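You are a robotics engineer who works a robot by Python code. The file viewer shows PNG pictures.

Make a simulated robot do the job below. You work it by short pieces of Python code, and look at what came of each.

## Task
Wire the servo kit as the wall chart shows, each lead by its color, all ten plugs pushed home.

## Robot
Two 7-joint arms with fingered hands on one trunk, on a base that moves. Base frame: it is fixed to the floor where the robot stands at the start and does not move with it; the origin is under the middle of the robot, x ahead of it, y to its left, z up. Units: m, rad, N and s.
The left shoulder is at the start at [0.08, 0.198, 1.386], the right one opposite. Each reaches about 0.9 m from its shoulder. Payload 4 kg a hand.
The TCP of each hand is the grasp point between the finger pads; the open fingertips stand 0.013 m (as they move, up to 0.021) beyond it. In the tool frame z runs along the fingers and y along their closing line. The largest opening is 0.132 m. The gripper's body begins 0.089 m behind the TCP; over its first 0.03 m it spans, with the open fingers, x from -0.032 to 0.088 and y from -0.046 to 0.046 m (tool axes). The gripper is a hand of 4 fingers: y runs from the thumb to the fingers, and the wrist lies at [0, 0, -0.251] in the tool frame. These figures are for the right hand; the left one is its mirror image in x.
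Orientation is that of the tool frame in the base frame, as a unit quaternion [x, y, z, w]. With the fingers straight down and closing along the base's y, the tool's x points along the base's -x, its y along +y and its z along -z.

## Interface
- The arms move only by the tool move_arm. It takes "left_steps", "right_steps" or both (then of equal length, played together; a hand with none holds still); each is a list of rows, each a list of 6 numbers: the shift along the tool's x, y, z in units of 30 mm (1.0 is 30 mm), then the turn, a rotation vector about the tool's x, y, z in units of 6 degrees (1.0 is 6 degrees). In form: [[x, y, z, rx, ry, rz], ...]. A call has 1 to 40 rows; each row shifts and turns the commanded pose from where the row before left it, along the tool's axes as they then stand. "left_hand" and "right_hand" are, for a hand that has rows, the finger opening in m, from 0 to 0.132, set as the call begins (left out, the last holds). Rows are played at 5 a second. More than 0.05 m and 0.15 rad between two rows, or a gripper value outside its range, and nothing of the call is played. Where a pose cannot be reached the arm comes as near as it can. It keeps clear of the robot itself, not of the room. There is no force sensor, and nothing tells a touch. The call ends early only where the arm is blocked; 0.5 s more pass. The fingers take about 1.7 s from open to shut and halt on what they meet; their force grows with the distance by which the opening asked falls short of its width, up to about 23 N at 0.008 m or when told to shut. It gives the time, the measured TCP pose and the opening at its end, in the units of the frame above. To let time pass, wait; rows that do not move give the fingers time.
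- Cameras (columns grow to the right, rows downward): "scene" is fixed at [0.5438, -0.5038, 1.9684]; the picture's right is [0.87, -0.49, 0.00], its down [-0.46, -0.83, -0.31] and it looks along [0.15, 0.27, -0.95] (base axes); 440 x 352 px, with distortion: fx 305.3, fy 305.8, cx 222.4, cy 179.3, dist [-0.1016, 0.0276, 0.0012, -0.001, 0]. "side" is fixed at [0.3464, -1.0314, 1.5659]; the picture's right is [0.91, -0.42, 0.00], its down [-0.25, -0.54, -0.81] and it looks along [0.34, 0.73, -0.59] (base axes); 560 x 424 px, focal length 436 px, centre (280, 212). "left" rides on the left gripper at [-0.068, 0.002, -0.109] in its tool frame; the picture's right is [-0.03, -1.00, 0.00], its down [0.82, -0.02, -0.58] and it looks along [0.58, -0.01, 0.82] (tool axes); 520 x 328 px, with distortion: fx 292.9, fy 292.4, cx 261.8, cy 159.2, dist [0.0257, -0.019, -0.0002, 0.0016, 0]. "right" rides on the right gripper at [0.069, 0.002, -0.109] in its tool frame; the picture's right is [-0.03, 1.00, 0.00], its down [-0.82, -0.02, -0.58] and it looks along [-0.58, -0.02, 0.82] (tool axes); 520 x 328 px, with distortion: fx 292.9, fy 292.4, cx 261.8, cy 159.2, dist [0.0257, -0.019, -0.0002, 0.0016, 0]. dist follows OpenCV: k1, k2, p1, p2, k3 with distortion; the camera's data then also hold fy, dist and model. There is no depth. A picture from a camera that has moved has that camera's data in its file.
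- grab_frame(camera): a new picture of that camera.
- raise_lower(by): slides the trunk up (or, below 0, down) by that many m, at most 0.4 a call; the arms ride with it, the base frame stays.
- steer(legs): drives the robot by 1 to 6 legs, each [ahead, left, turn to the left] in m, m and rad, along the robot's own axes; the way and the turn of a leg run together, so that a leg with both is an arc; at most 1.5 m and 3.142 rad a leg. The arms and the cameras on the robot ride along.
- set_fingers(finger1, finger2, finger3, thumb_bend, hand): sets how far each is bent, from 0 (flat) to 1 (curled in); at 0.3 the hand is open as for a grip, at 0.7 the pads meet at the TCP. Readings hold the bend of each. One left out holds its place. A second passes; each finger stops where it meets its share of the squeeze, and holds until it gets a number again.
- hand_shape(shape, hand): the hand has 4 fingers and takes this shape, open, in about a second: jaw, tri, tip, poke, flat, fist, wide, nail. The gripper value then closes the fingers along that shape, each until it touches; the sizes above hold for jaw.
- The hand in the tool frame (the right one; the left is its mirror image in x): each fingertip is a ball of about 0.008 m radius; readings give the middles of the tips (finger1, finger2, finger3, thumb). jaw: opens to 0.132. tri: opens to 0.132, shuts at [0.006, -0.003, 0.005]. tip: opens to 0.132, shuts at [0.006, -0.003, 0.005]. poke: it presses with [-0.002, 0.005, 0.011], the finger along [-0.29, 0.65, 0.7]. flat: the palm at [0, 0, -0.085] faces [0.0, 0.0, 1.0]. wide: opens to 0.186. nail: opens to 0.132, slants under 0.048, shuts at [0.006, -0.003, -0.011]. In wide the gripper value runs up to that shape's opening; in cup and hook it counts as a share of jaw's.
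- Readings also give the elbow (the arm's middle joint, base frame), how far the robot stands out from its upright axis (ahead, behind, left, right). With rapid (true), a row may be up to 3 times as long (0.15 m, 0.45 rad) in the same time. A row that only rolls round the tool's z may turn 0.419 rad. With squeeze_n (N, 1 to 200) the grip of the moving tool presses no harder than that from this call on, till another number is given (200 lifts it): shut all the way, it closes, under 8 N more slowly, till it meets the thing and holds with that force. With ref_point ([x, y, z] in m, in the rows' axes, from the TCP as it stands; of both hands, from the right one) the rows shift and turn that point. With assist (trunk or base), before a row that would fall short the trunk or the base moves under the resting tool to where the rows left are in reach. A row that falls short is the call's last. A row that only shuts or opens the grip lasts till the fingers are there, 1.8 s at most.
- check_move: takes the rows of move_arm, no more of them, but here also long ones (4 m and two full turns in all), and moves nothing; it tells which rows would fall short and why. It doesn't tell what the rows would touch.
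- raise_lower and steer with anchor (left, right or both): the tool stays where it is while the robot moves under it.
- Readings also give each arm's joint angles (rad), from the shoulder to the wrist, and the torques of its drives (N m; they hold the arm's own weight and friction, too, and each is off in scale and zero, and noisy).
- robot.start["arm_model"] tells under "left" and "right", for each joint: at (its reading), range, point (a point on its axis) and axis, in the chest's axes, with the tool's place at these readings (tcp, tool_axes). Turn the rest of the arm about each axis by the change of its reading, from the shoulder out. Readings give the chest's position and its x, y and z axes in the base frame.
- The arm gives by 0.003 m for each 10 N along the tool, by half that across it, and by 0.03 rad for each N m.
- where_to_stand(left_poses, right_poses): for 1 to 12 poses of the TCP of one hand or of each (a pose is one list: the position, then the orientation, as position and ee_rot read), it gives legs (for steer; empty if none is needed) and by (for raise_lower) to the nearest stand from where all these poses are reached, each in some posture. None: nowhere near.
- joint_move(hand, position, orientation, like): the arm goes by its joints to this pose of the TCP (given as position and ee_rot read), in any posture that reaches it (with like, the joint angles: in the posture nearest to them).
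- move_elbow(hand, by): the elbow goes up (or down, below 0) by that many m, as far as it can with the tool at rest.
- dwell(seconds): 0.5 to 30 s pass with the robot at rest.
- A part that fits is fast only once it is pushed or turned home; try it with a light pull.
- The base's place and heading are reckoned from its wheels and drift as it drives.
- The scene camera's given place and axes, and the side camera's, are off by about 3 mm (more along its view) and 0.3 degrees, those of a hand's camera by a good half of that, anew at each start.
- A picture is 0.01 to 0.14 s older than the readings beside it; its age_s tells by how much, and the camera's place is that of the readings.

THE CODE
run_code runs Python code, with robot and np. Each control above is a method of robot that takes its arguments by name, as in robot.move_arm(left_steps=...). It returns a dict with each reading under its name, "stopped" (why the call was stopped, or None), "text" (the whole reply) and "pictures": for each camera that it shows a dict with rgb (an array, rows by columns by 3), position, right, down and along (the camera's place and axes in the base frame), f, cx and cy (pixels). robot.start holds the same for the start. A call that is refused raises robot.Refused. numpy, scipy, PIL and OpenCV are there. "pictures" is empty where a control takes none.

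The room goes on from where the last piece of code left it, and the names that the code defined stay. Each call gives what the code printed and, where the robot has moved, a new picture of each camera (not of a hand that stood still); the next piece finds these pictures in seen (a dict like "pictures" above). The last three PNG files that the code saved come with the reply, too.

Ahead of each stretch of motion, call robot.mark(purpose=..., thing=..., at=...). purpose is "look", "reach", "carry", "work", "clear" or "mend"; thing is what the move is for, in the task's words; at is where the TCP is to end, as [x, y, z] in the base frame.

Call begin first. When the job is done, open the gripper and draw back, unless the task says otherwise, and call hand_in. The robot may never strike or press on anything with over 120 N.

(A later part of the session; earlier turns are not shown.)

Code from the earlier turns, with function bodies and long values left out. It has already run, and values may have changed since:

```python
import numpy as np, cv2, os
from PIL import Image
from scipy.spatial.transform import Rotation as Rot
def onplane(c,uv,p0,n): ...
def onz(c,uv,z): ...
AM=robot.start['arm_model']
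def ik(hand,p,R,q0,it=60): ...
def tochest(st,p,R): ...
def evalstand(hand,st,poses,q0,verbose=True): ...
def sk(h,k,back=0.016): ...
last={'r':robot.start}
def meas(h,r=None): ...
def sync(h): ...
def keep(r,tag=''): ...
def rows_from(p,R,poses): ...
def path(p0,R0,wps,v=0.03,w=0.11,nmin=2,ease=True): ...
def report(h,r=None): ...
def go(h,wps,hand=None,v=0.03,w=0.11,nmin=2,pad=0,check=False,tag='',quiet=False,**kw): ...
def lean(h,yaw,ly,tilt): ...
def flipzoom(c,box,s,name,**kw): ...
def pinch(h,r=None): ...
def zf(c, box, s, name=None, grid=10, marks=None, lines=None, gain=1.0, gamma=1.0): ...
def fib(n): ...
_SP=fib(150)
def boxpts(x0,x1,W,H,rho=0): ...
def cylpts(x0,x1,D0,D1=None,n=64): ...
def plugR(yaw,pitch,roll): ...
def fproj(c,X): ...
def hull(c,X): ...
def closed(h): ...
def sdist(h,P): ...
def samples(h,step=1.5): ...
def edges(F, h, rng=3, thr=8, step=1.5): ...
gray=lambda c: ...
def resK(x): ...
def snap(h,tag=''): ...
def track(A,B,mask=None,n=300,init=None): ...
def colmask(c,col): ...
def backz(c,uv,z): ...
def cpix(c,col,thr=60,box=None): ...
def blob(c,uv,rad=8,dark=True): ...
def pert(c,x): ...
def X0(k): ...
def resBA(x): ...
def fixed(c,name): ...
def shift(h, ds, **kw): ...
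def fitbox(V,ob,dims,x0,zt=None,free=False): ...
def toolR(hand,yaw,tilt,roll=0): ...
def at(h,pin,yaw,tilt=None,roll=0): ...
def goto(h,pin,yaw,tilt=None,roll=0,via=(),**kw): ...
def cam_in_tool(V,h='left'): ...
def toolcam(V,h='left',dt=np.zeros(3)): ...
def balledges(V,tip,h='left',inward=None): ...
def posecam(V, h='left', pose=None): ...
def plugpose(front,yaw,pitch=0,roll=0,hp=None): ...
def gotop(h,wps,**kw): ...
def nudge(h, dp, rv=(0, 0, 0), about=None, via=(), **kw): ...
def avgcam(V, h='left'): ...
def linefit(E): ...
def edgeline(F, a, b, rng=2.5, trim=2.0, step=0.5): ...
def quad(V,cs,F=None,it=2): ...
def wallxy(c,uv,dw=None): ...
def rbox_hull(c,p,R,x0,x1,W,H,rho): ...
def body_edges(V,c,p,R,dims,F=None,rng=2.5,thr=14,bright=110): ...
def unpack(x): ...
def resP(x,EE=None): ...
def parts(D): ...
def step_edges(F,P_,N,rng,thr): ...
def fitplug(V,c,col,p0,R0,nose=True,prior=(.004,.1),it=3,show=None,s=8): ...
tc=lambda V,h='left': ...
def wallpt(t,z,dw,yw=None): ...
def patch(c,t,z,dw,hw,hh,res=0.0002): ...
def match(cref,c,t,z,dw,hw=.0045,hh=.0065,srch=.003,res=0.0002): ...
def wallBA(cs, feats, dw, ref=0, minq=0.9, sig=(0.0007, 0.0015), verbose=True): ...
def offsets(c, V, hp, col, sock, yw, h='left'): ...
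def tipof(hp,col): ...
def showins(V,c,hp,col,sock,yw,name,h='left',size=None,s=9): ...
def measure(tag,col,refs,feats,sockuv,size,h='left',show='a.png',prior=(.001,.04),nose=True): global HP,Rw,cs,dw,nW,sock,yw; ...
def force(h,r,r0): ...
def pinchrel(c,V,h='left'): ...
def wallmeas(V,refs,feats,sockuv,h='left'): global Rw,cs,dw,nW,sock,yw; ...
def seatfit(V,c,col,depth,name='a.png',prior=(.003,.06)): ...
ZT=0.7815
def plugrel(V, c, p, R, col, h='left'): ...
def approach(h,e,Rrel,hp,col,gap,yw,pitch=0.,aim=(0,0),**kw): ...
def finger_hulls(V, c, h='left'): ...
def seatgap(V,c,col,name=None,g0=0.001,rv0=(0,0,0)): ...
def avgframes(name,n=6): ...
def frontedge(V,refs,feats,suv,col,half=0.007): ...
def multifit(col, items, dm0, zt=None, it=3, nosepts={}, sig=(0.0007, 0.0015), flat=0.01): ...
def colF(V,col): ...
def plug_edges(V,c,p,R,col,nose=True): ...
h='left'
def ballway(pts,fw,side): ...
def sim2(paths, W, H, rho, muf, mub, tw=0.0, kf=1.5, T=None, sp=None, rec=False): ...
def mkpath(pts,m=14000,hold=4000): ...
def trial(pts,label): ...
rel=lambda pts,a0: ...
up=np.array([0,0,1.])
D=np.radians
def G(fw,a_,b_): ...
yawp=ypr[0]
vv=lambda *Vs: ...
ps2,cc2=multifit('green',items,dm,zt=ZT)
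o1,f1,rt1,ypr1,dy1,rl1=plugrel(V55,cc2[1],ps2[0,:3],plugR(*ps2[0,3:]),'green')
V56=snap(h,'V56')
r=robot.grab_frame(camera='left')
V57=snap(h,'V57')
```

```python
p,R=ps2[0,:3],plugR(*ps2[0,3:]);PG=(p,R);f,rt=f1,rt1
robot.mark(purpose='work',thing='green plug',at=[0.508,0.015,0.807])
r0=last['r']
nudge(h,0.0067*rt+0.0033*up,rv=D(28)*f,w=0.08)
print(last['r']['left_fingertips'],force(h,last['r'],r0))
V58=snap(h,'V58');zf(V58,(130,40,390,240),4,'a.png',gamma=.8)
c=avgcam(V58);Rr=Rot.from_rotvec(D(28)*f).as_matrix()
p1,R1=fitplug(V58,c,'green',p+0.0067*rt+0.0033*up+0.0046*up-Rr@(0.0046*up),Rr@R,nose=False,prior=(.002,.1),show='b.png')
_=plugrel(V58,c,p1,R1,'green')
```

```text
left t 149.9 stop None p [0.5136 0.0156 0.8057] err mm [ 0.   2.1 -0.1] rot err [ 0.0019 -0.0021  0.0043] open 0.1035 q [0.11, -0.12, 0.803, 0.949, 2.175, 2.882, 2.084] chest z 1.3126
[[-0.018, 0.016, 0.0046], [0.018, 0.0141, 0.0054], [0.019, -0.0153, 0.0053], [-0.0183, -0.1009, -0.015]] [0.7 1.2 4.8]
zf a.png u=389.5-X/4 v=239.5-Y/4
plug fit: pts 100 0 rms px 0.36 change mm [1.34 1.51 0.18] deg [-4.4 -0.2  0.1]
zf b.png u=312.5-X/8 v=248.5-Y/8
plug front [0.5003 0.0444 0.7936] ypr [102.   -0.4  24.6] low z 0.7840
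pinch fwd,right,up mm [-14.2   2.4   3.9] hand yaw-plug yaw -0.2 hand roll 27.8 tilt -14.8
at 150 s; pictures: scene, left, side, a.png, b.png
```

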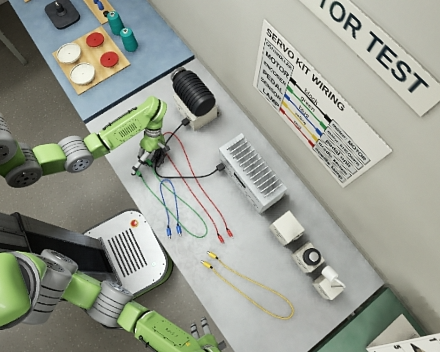

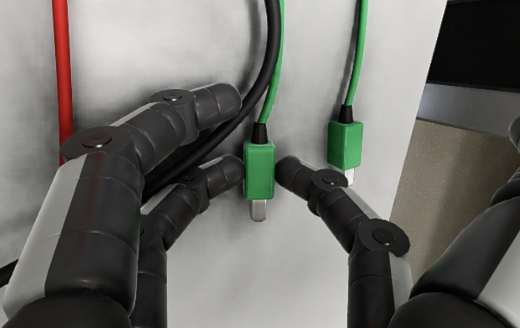

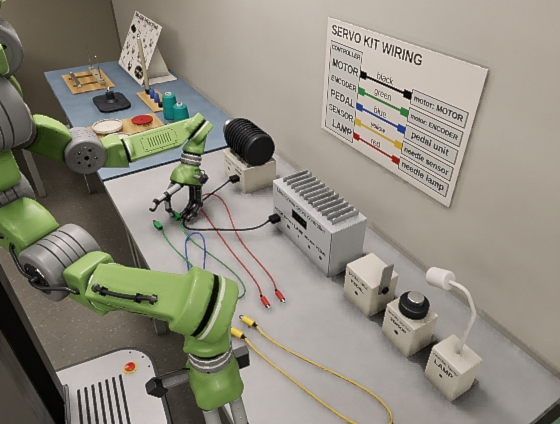

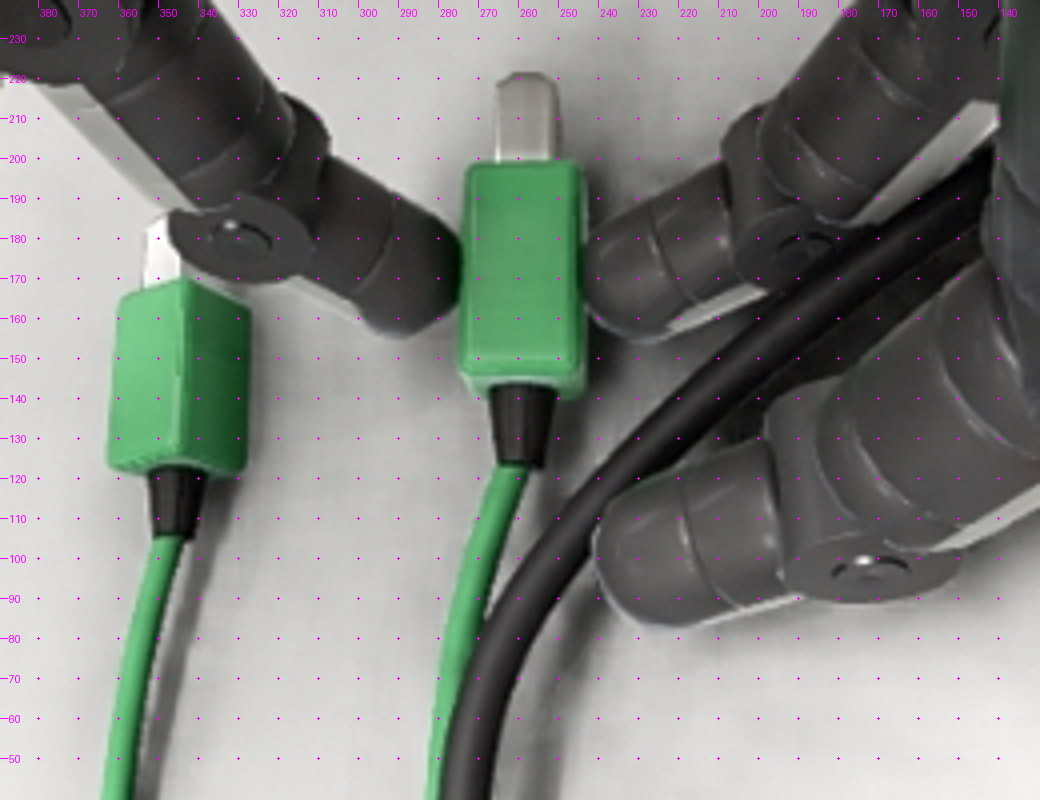

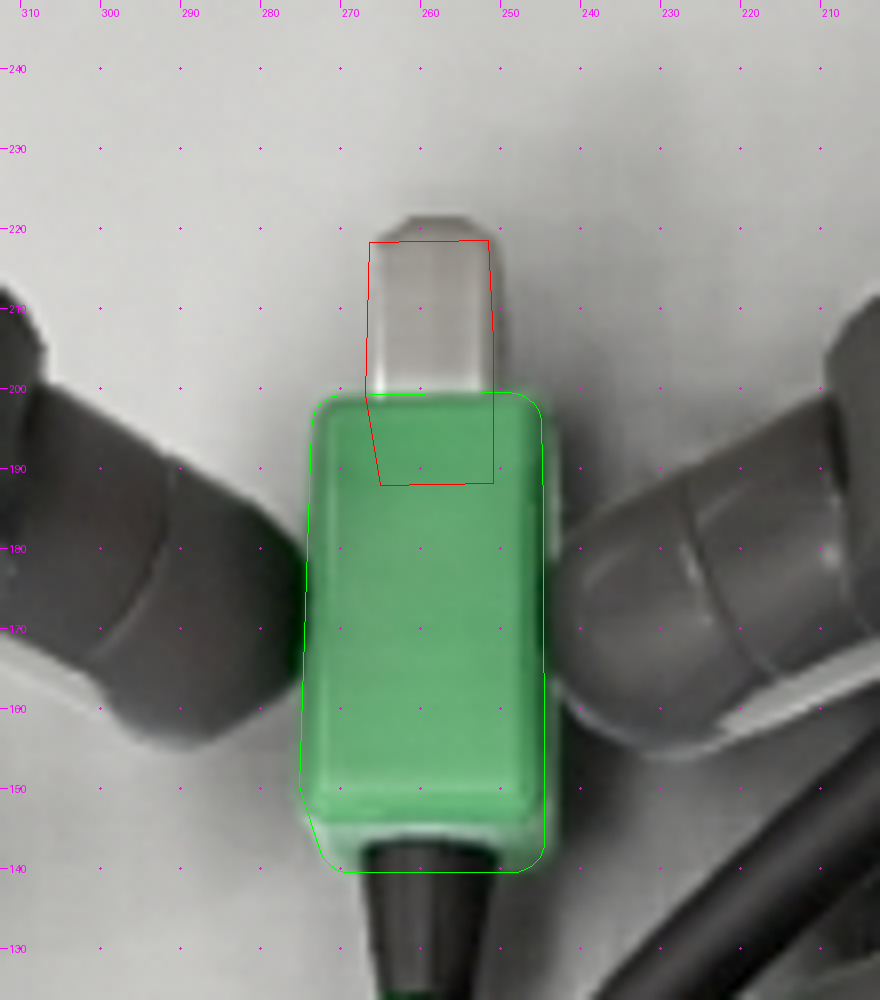

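```python
r=keep(robot.set_fingers(finger2=0.640,hand=h));print(r['left_fingertips'],r['left_bend'],pinch(h))
V59=snap(h,'V59');zf(V59,(130,40,390,240),4,'a.png',gamma=.8)
c=avgcam(V59)
p2,R2=fitplug(V59,c,'green',p1-0.001*up,R1,nose=False,prior=(.002,.15),show='b.png')
_=plugrel(V59,c,p2,R2,'green')
```

```text
[[-0.018, 0.016, 0.0046], [0.0177, 0.0178, 0.0053], [0.0185, -0.016, 0.0046], [-0.0183, -0.1009, -0.015]] [0.65, 0.65, 0.66, 0.0] [0.506  0.0304 0.7972]
zf a.png u=389.5-X/4 v=239.5-Y/4
plug fit: pts 120 0 rms px 0.98 change mm [-13.89   8.93 -22.86] deg [ 1.9  2.2 -2.5]
zf b.png u=312.5-X/8 v=247.5-Y/8
plug front [0.4864 0.0533 0.7698] ypr [100.7   2.7  26.4] low z 0.7603
pinch fwd,right,up mm [-25.4  14.7  27.7] hand yaw-plug yaw 1.1 hand roll 27.7 tilt -15.4
at 151 s; pictures: scene, side, a.png, b.png
```

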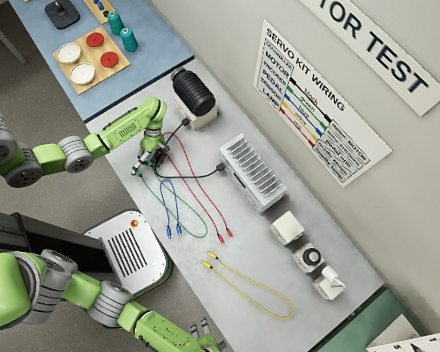

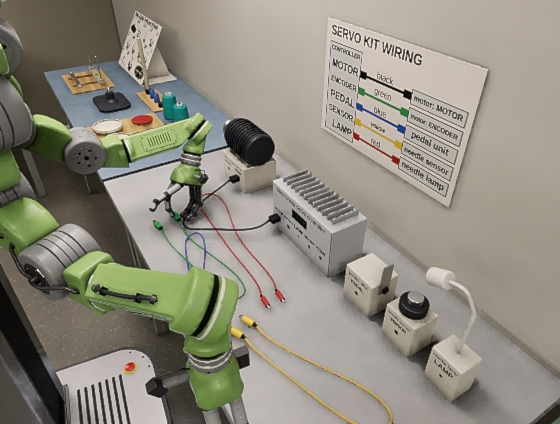

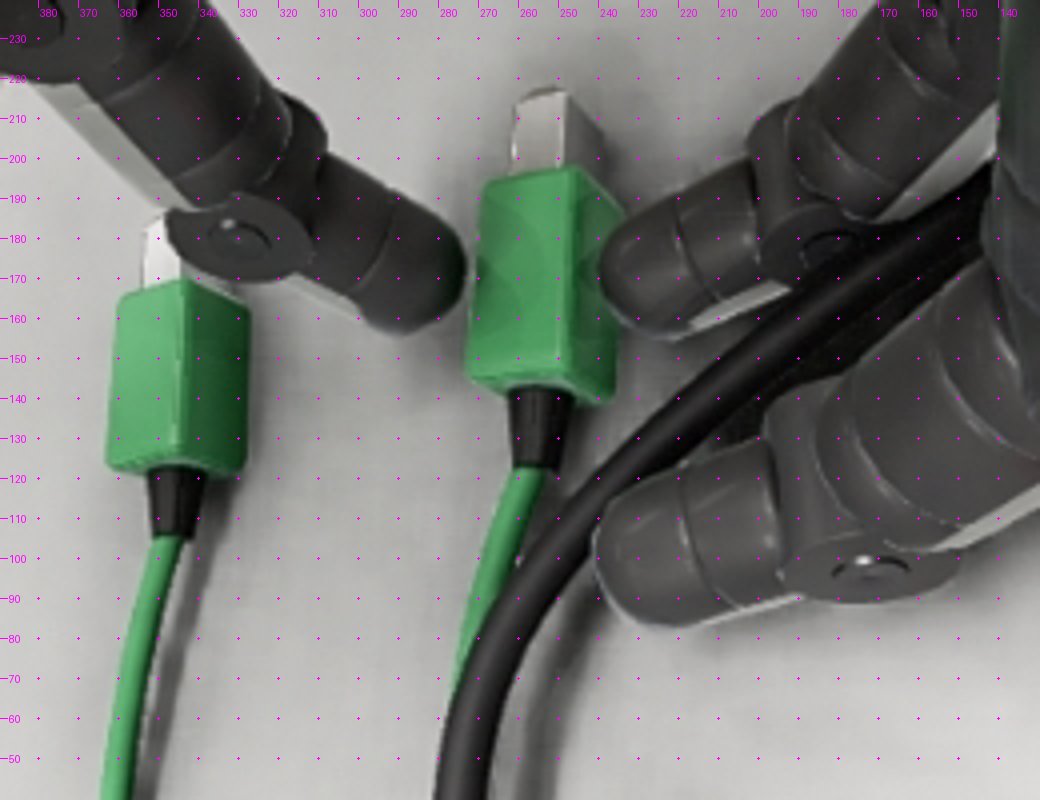

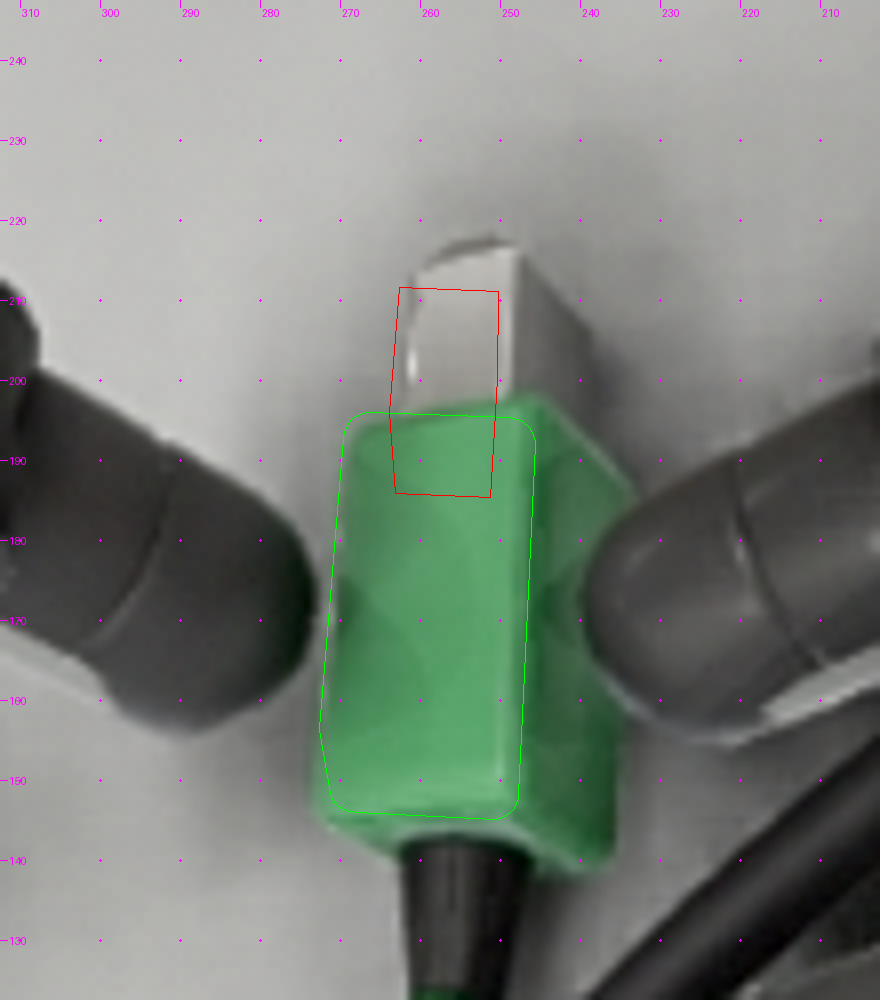

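```python
c=avgcam(V59)
X=onz(c,(255,168),ZT+0.010);p2,R2=fitplug(V59,c,'green',X+0.0135*f-0.002*up,plugR(yawp,0,0),nose=False,prior=(.002,.04),show='b.png')
_=plugrel(V59,c,p2,R2,'green');p=p2;bot=ZT
robot.mark(purpose='mend',thing='green plug',at=[0.43,0.0,0.815])
gotop(h,[at(h,G(-.014,0,30),yawp,D(-8),D(14)),at(h,G(-.014,-20,40),yawp,D(8),0)],w=0.1,v=0.02)
r=keep(robot.set_fingers(finger1=0.0,finger2=0.28,finger3=0.28,hand=h));print(r['left_fingertips'])
r=keep(robot.dwell(seconds=0.6));print(r['left_fingertips'])
gotop(h,[at(h,G(-.014,-75,30),yawp,D(10),0)],v=0.02)
print(last['r']['left_fingertips'])
V60=snap(h,'V60');zf(V60,(0,0,520,328),2,'a.png',grid=50)
```

```text
plug fit: pts 124 0 rms px 0.30 change mm [1.39 0.35 0.3 ] deg [-1.  -0.1 -3.2]
zf b.png u=305.5-X/8 v=246.5-Y/8
plug front [0.5028 0.0449 0.7898] ypr [98.6 -0.1 -1. ] low z 0.7818
pinch fwd,right,up mm [-14.1   0.6   7.7] hand yaw-plug yaw 3.2 hand roll 27.7 tilt -16.4
left t 153.2 stop None p [0.49   0.0094 0.8234] err mm [ 0.   2.6 -0.8] rot err [ 0.0017 -0.0022  0.0023] open 0.1112 q [-0.262, -0.442, 0.752, 1.567, 2.014, 2.51, 2.571] chest z 1.3167
[[-0.0181, 0.0718, 0.0034], [0.0185, 0.0608, 0.006], [0.0182, -0.0611, 0.007], [-0.0183, -0.1009, -0.015]]
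[[-0.0182, 0.0907, -0.0068], [0.0172, 0.0695, 0.0063], [0.0177, -0.0719, 0.0051], [-0.0183, -0.1009, -0.015]]
left t 156.6 stop None p [ 0.4373 -0.0039  0.8139] err mm [-0.8  0.1 -0.5] rot err [-0.0005 -0.0047  0.0028] open 0.1893 q [-0.386, -0.567, 0.703, 1.709, 1.997, 2.501, 2.695] chest z 1.3157
[[-0.0187, 0.1046, -0.0141], [0.0181, 0.0762, 0.0052], [0.0188, -0.0763, 0.005], [-0.0183, -0.1009, -0.015]]
zf a.png u=519.5-X/2 v=327.5-Y/2
at 157 s; pictures: scene, left, side, b.png, a.png
```

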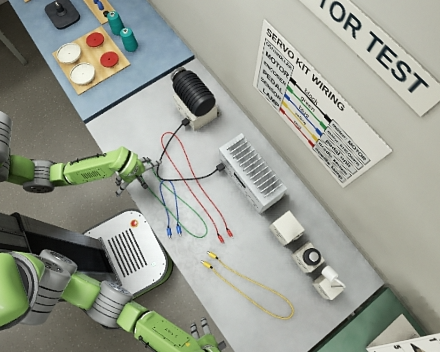

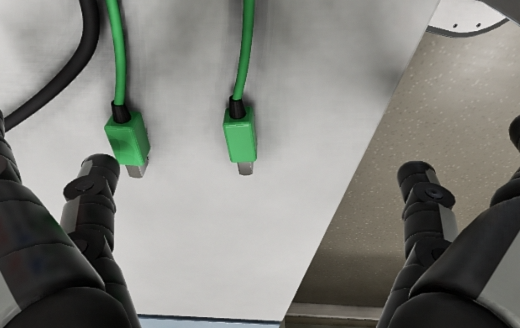

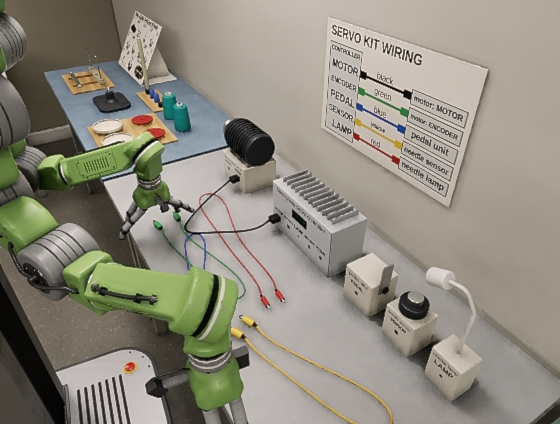

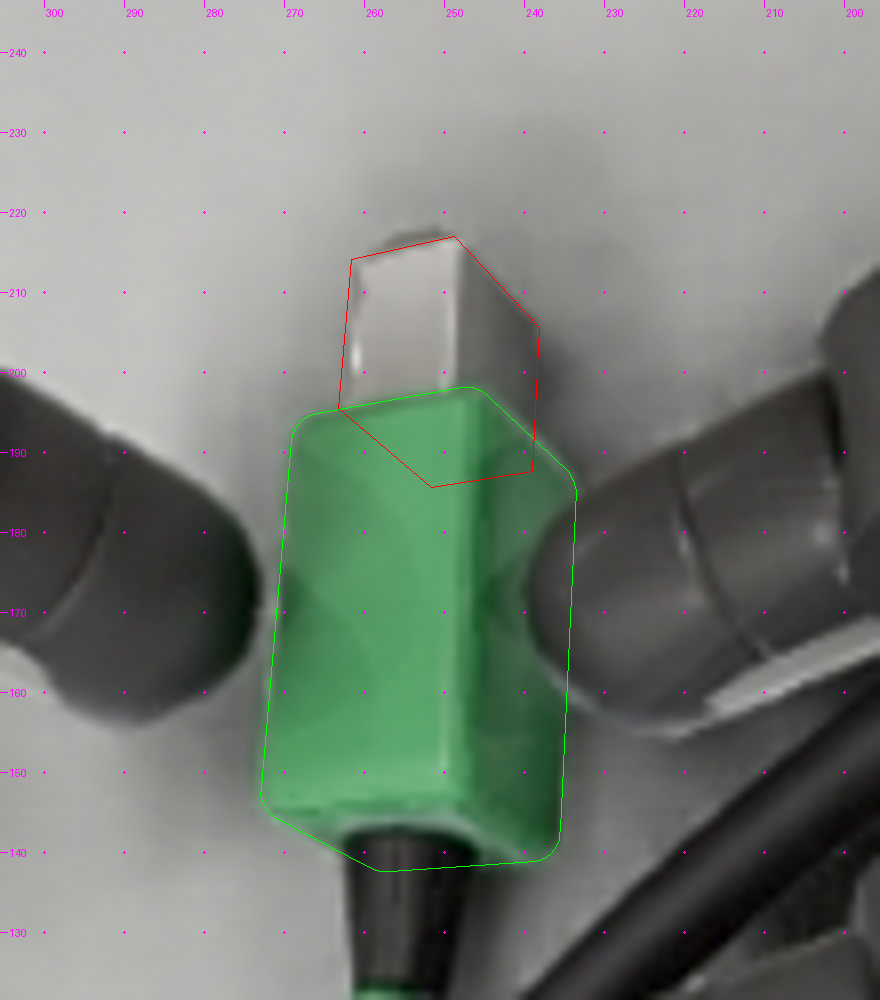

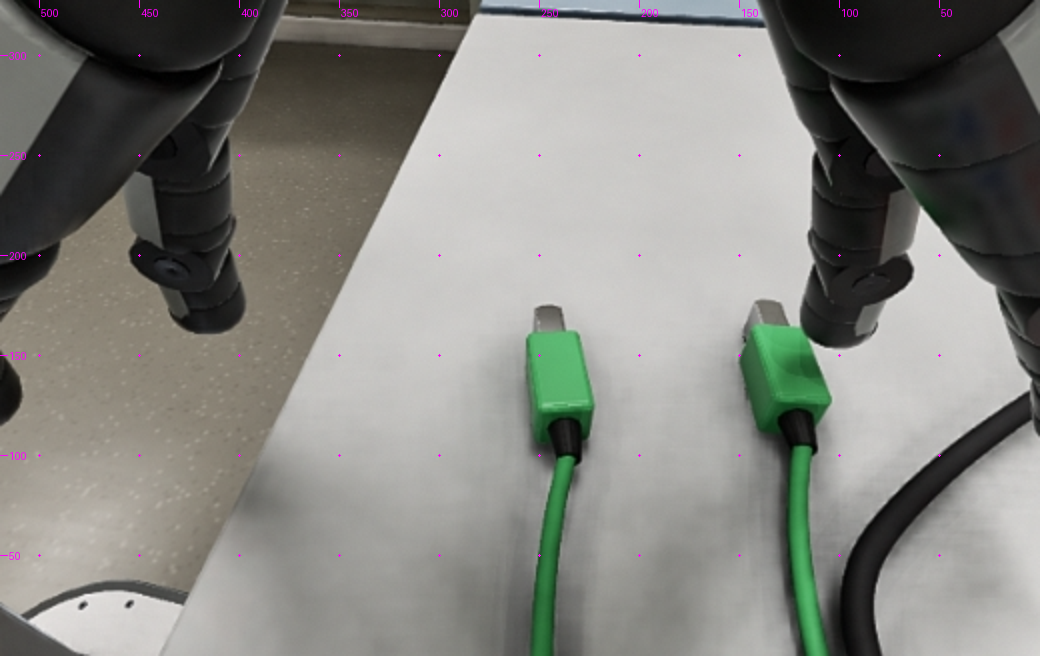

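```python
c=avgcam(V60)
X=onz(c,(127,140),ZT+0.010);p2,R2=fitplug(V60,c,'green',X+0.0135*f-0.002*up,plugR(yawp-0.04,0,0),nose=False,prior=(.003,.04),it=5,show='b.png')
o,f,rt,ypr,dy,rl=plugrel(V60,c,p2,R2,'green');PG=(p2,R2)
# fingertip centre seen in the picture
t=tc(V60);print(fproj(t,np.array([0.018,0.0762,0.0052])))
zf(V60,(70,100,170,200),8,'a.png',gamma=.7,lines=[closed(hull(t,np.array([0.018,0.0762,0.0052])+0.008*_SP))])
```

```text
plug fit: pts 129 0 rms px 0.21 change mm [ 0.72  1.07 -0.44] deg [ 2.   0.4 -1. ]
zf b.png u=185.5-X/8 v=214.5-Y/8
plug front [0.4997 0.0425 0.7891] ypr [98.5  0.4  2. ] low z 0.7810
pinch fwd,right,up mm [-18.3 -69.7  22.4] hand yaw-plug yaw 3.2 hand roll -0.5 tilt 9.9
[[ 98.9621 168.188 ]]
zf a.png u=169.5-X/8 v=199.5-Y/8
at 157 s; pictures: b.png, a.png
```

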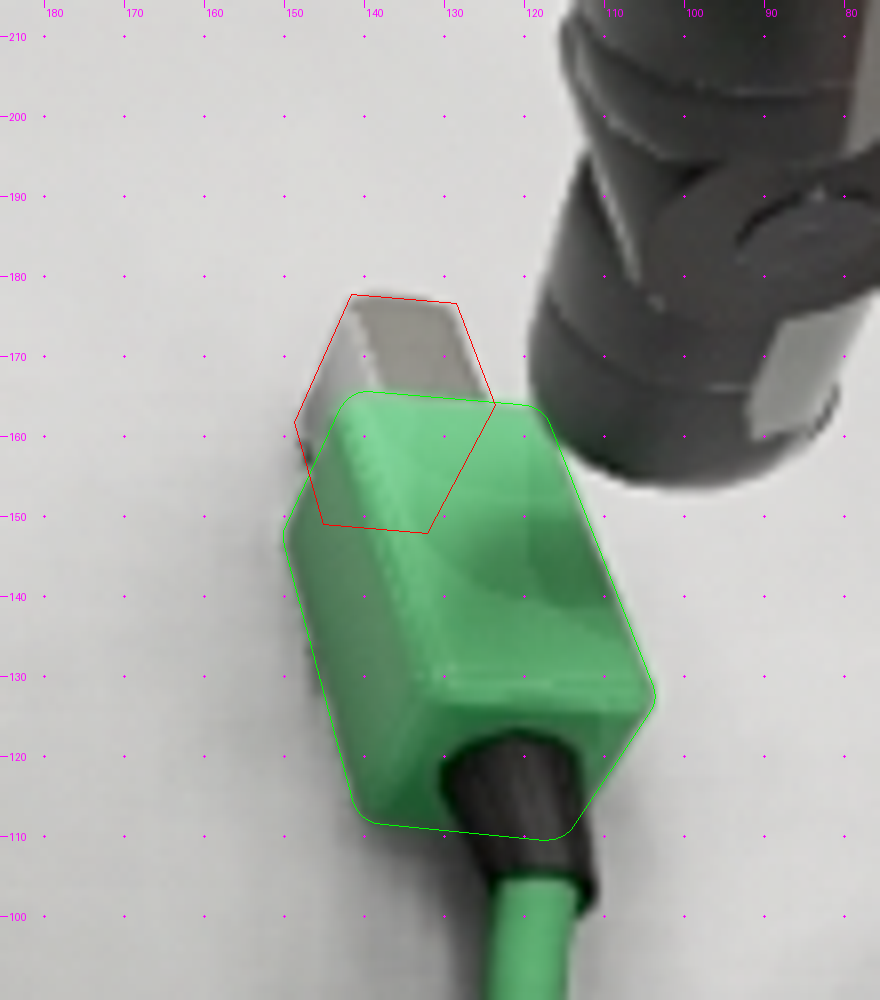

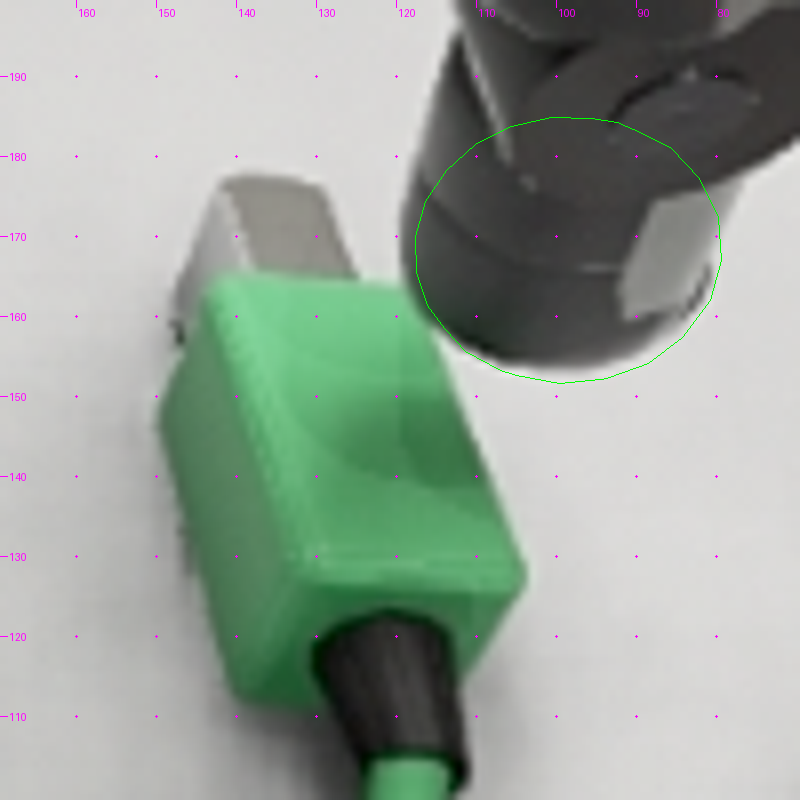

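```python
robot.mark(purpose='work',thing='green plug',at=[0.439,-0.004,0.805])
r0=last['r']
shift(h,rel([(1,27),(1,21.2)],(5.7,30.9)),v=0.004,pad=1)
V61=snap(h,'V61');print(last['r']['left_fingertips'][1],force(h,last['r'],r0))
shift(h,rel([(7,21.0)],(1,21.2)),v=0.003)
V62=snap(h,'V62');print(last['r']['left_fingertips'][1],force(h,last['r'],r0))
Image.fromarray(np.hstack([np.array(zf(V,(70,100,170,210),6,None,gamma=.7)) for V in (V61,V62)])).save('a.png')
```

```text
left t 157.8 stop None p [ 0.4329 -0.0034  0.8032] err mm [-0.5  1.3 -1.5] rot err [-0.0017 -0.0063  0.0026] open 0.1893 q [-0.391, -0.559, 0.658, 1.723, 2.033, 2.457, 2.738] chest z 1.3157
pinch [0.4292 0.0148 0.8013]
[0.0181, 0.0762, 0.0052] [ 1.1 -0.4 -0.9]
left t 159.1 stop None p [ 0.4375 -0.0026  0.8035] err mm [-1.9  1.2 -1. ] rot err [-0.0005 -0.0047  0.0028] open 0.1893 q [-0.38, -0.546, 0.663, 1.709, 2.028, 2.461, 2.724] chest z 1.3157
pinch [0.4338 0.0156 0.8017]
[0.0181, 0.0762, 0.0052] [-0.  -0.2  0.7]
zf None u=169.5-X/6 v=209.5-Y/6
zf None u=169.5-X/6 v=209.5-Y/6
at 159 s; pictures: scene, left, side, a.png
```

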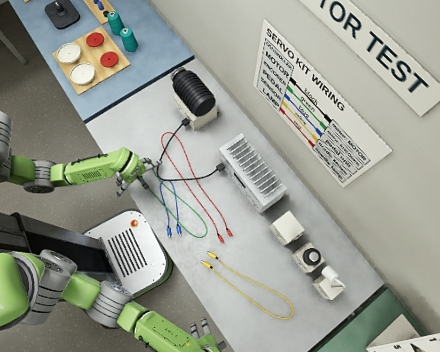

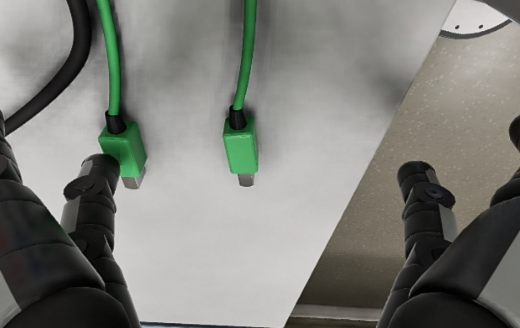

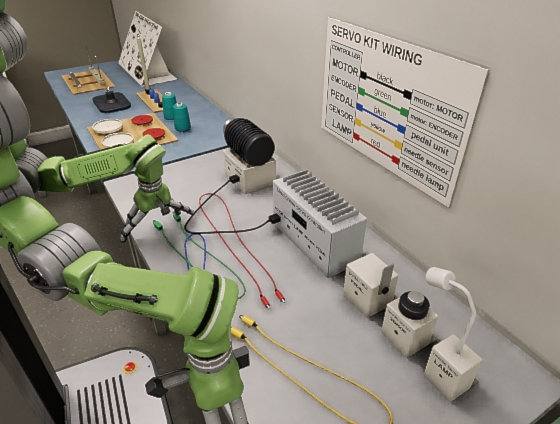

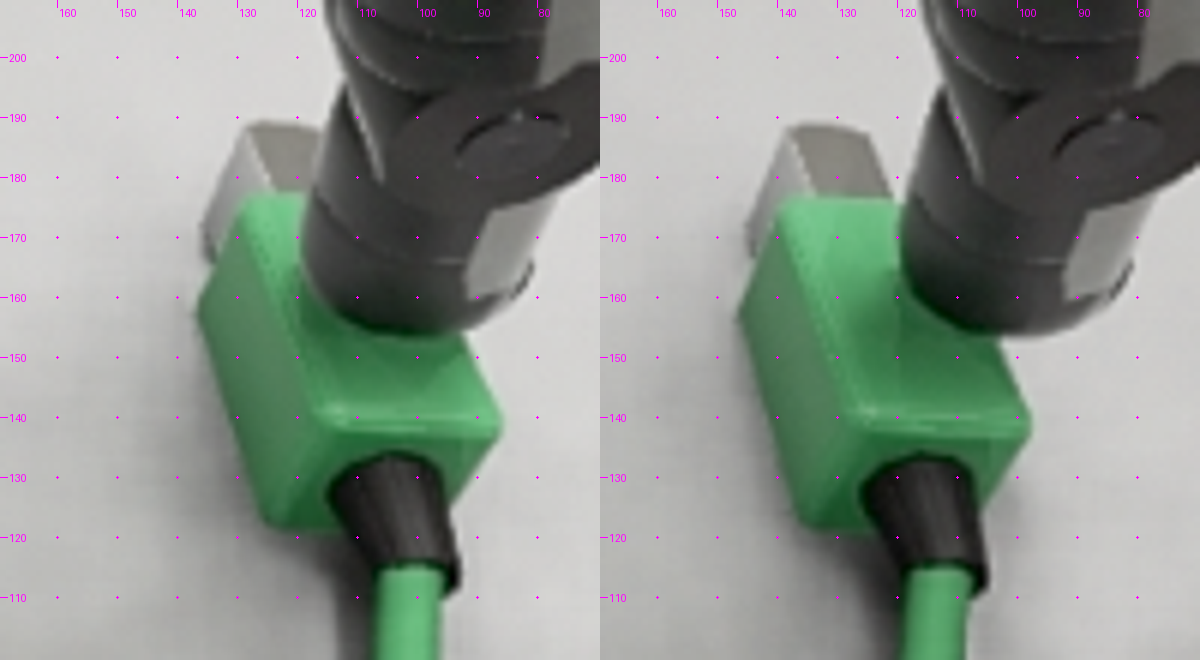

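```python
shift(h,rel([(7,17.8)],(7,21.0)),v=0.003)
V63=snap(h,'V63');print(last['r']['left_fingertips'][1],force(h,last['r'],r0))
Image.fromarray(np.hstack([np.array(zf(V,(70,100,170,210),6,None,gamma=.7)) for V in (V62,V63)])).save('a.png')
```

```text
left t 160.0 stop None p [ 0.438  -0.0026  0.8008] err mm [-1.4  1.2 -0.5] rot err [ 0.0028 -0.0074  0.004 ] open 0.1893 q [-0.384, -0.541, 0.649, 1.712, 2.039, 2.445, 2.742] chest z 1.3157
pinch [0.4342 0.0156 0.799 ]
[0.0179, 0.0773, 0.004] [ 0.2 -0.2 -2.6]
zf None u=169.5-X/6 v=209.5-Y/6
zf None u=169.5-X/6 v=209.5-Y/6
at 160 s; pictures: scene, side, a.png
```

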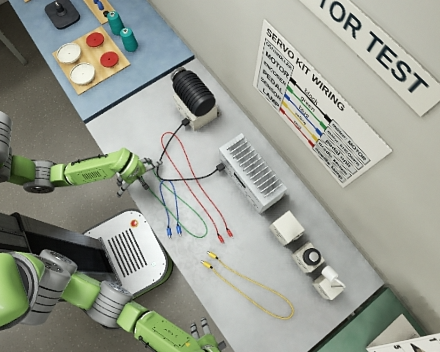

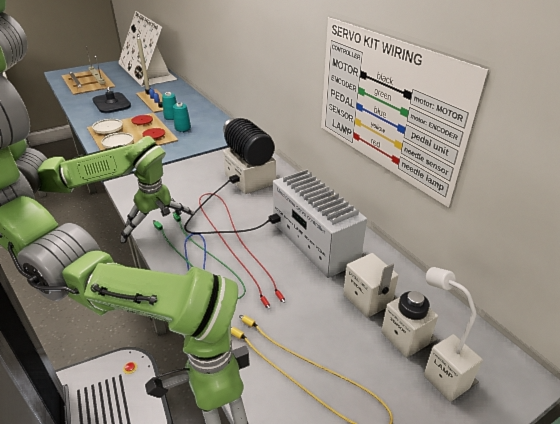

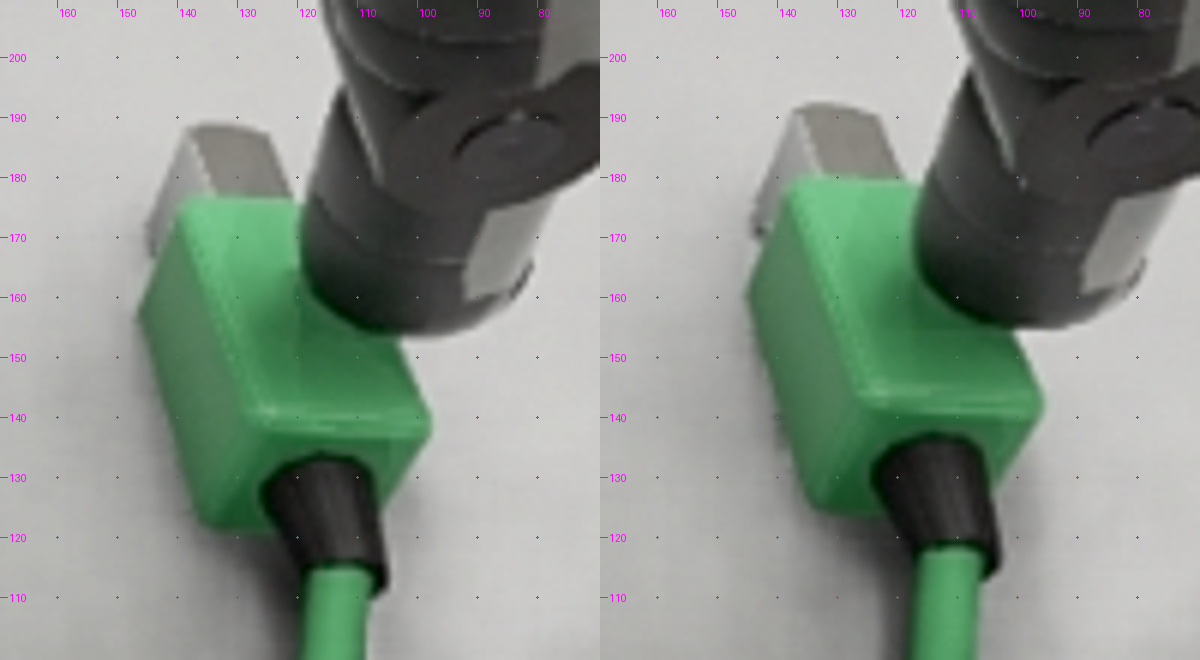

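```python
shift(h,rel([(9,17.0),(14,16.6)],(7,17.8)),v=0.003)
V64=snap(h,'V64');print(last['r']['left_fingertips'][1],force(h,last['r'],r0))
Image.fromarray(np.hstack([np.array(zf(V,(70,100,170,210),6,None,gamma=.7)) for V in (V63,V64)])).save('a.png')
```

```text
left t 161.5 stop None p [ 0.4441 -0.0015  0.8001] err mm [-2.2  1.2  0. ] rot err [ 0.0022 -0.0018  0.0045] open 0.1893 q [-0.368, -0.517, 0.648, 1.686, 2.04, 2.443, 2.724] chest z 1.3157
pinch [0.4403 0.0167 0.7983]
[0.0173, 0.079, 0.0031] [-1.1  0.1 -2.9]
zf None u=169.5-X/6 v=209.5-Y/6
zf None u=169.5-X/6 v=209.5-Y/6
at 162 s; pictures: scene, left, side, a.png
```

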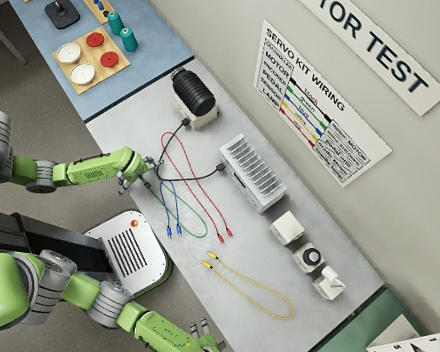

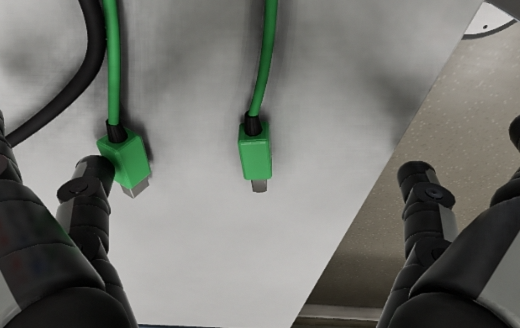

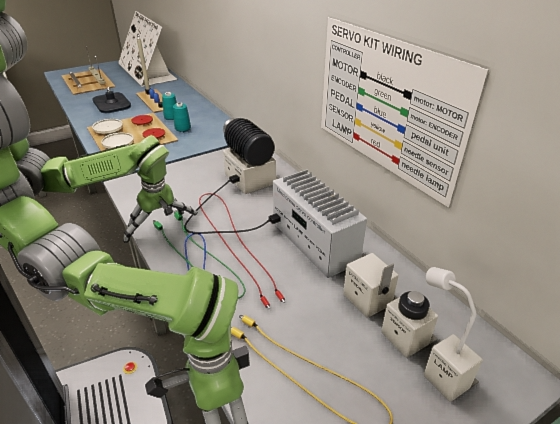

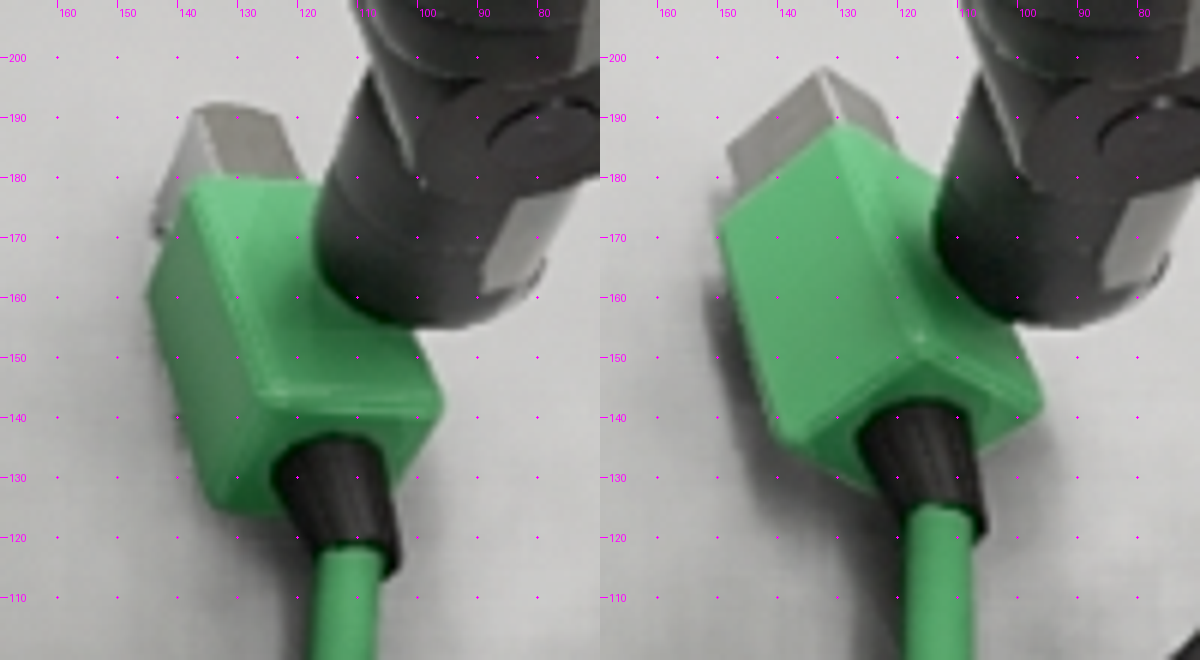

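```python
shift(h,rel([(18,15),(22,12),(25.5,9),(29,8)],(14,16.6)),v=0.003)
V65=snap(h,'V65');print(last['r']['left_fingertips'][1],force(h,last['r'],r0))
Image.fromarray(np.hstack([np.array(zf(V,(70,100,180,220),6,None,gamma=.7)) for V in (V64,V65)])).save('a.png')
```

```text
left t 163.6 stop None p [0.4591 0.0011 0.7903] err mm [-2.   1.6 -1.2] rot err [-0.0013  0.0037  0.0035] open 0.1893 q [-0.339, -0.456, 0.613, 1.637, 2.072, 2.405, 2.728] chest z 1.3157
pinch [0.4553 0.0193 0.7885]
[0.0179, 0.0768, 0.004] [ 1.2 -0.8 -0.9]
zf None u=179.5-X/6 v=219.5-Y/6
zf None u=179.5-X/6 v=219.5-Y/6
at 164 s; pictures: scene, left, side, a.png
```

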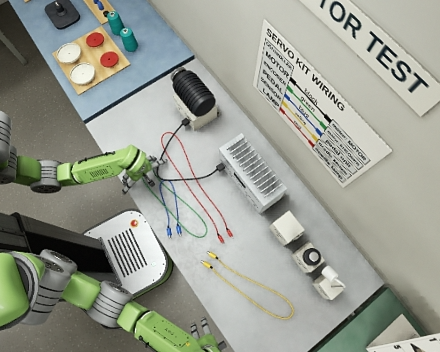

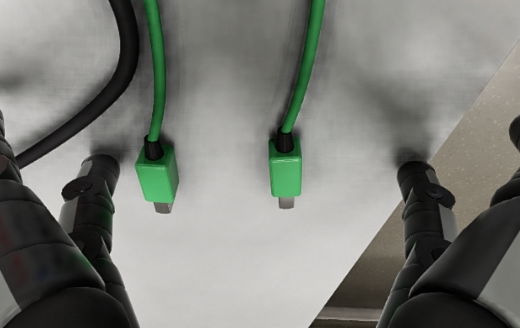

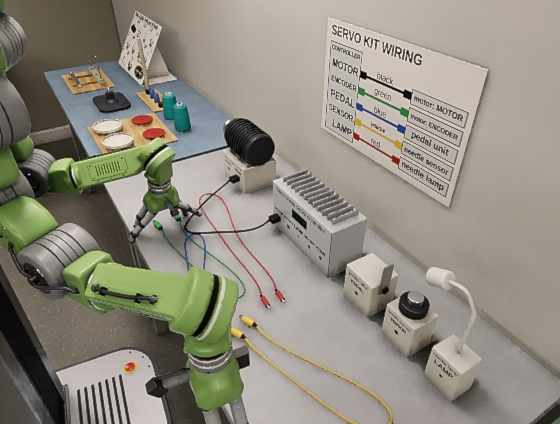

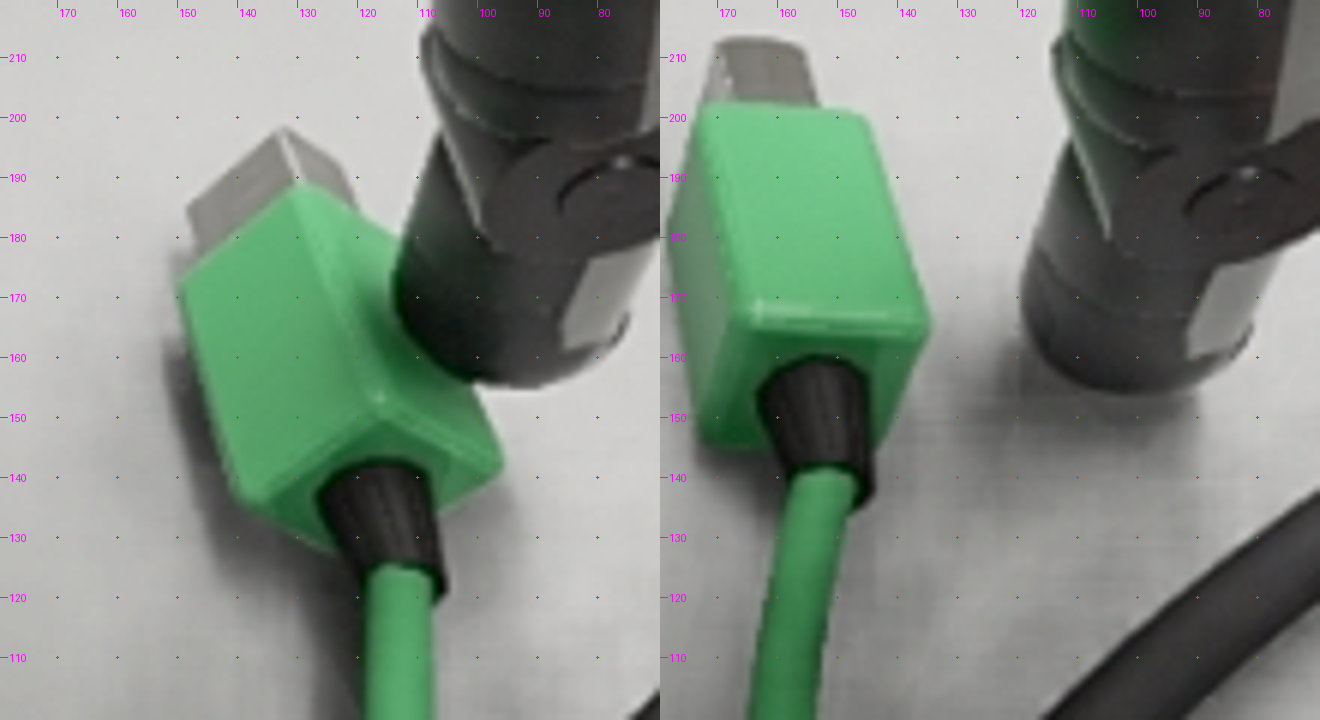

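```python
c=avgcam(V65)
X=onz(c,(157,176),ZT+0.010);p2,R2=fitplug(V65,c,'green',X+0.0135*f-0.002*up,plugR(ypr[0],0,0),nose=False,prior=(.003,.04),it=5,show='b.png')
print('moved',1e3*(p2-PG[0])@f,1e3*(p2-PG[0])@rt)
o,f,rt,ypr,dy,rl=plugrel(V65,c,p2,R2,'green');PG=(p2,R2);p=p2;yawp=ypr[0]
print(np.round(AM['left']['range'],2).tolist())
for tl,ro in [(-30,-16),(-20,-23),(-15,-23),(-25,-18)]:
    print(tl,ro);gotop(h,[at(h,G(-.014,-20,45),yawp,D(0),0),at(h,G(-.014,-12,14),yawp,D(tl),D(ro))],check=True)
t=tc(V60)
for V,nm,uv,xx in [(V60,'dip .28',(83,186),.010),(V56,'dip f1 .53',(152,94),-.026),(V56,'dip f2 .66',(188,177),.010),(V58,'dip f1 .65',(172,96),-.026)]:
    print(nm,np.round(1e3*onplane(t,uv,[xx,0,0],[1,0,0]),1))
```

```text
plug fit: pts 149 0 rms px 0.28 change mm [-0.13 -0.08  0.24] deg [ 1.   1.5 -1.5]
zf b.png u=214.5-X/8 v=249.5-Y/8
moved 0.8523100498274839 0.3321606447743549
plug front [0.4999 0.0434 0.7897] ypr [97.1  1.5  0.9] low z 0.7819
pinch fwd,right,up mm [-18.7 -47.5  -1.1] hand yaw-plug yaw 4.7 hand roll -0.0 tilt 9.9
[[-1.87, 1.87], [-1.15, 2.16], [-0.45, 1.66], [0.03, 2.57], [-2.86, 2.86], [-2.86, 2.86], [-3.0, 3.0]]
-30 -16
10 rows left hand would fall short: row 9, 10 (row 9: joint 5 at its end (1 is at the shoulder); short by 0.006 m and 0.07 rad; another posture of the arm reaches the last pose; with assist the robot looks for a place from which the rows are in reach)
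left fingertips at the last pose, as now bent (base frame): [[0.582, 0.017, 0.858], [0.563, 0.037, 0.818], [0.418, 0.019, 0.776], [0.387, -0.007, 0.801]]
-20 -23
9 rows left hand would fall short: row 8, 9 (row 8: joint 5 at its end (1 is at the shoulder); short by 0.005 m and 0.035 rad; the last pose is in reach with the trunk moved by -0.05 m; with assist the robot looks for a place from which the rows are in reach)
left fingertips at the last pose, as now bent (base frame): [[0.576, 0.011, 0.864], [0.559, 0.036, 0.827], [0.421, 0.019, 0.767], [0.39, -0.012, 0.784]]
-15 -23
9 rows every row is in reach
left fingertips at the last pose, as now bent (base frame): [[0.577, 0.008, 0.862], [0.559, 0.036, 0.827], [0.421, 0.019, 0.767], [0.391, -0.015, 0.782]]
-25 -18
9 rows left hand would fall short: row 8, 9 (row 8: joint 5 at its end (1 is at the shoulder); short by 0.006 m and 0.07 rad; another posture of the arm reaches the last pose; with assist the robot looks for a place from which the rows are in reach)
left fingertips at the last pose, as now bent (base frame): [[0.581, 0.014, 0.859], [0.562, 0.037, 0.821], [0.419, 0.019, 0.773], [0.388, -0.01, 0.795]]
dip .28 [ 10.   70.2 -17. ]
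dip f1 .53 [-26.   38.7  -7.8]
dip f2 .66 [ 10.   29.8 -10.1]
dip f1 .65 [-26.   31.3  -9.1]
at 164 s; pictures: scene, side, b.png
```

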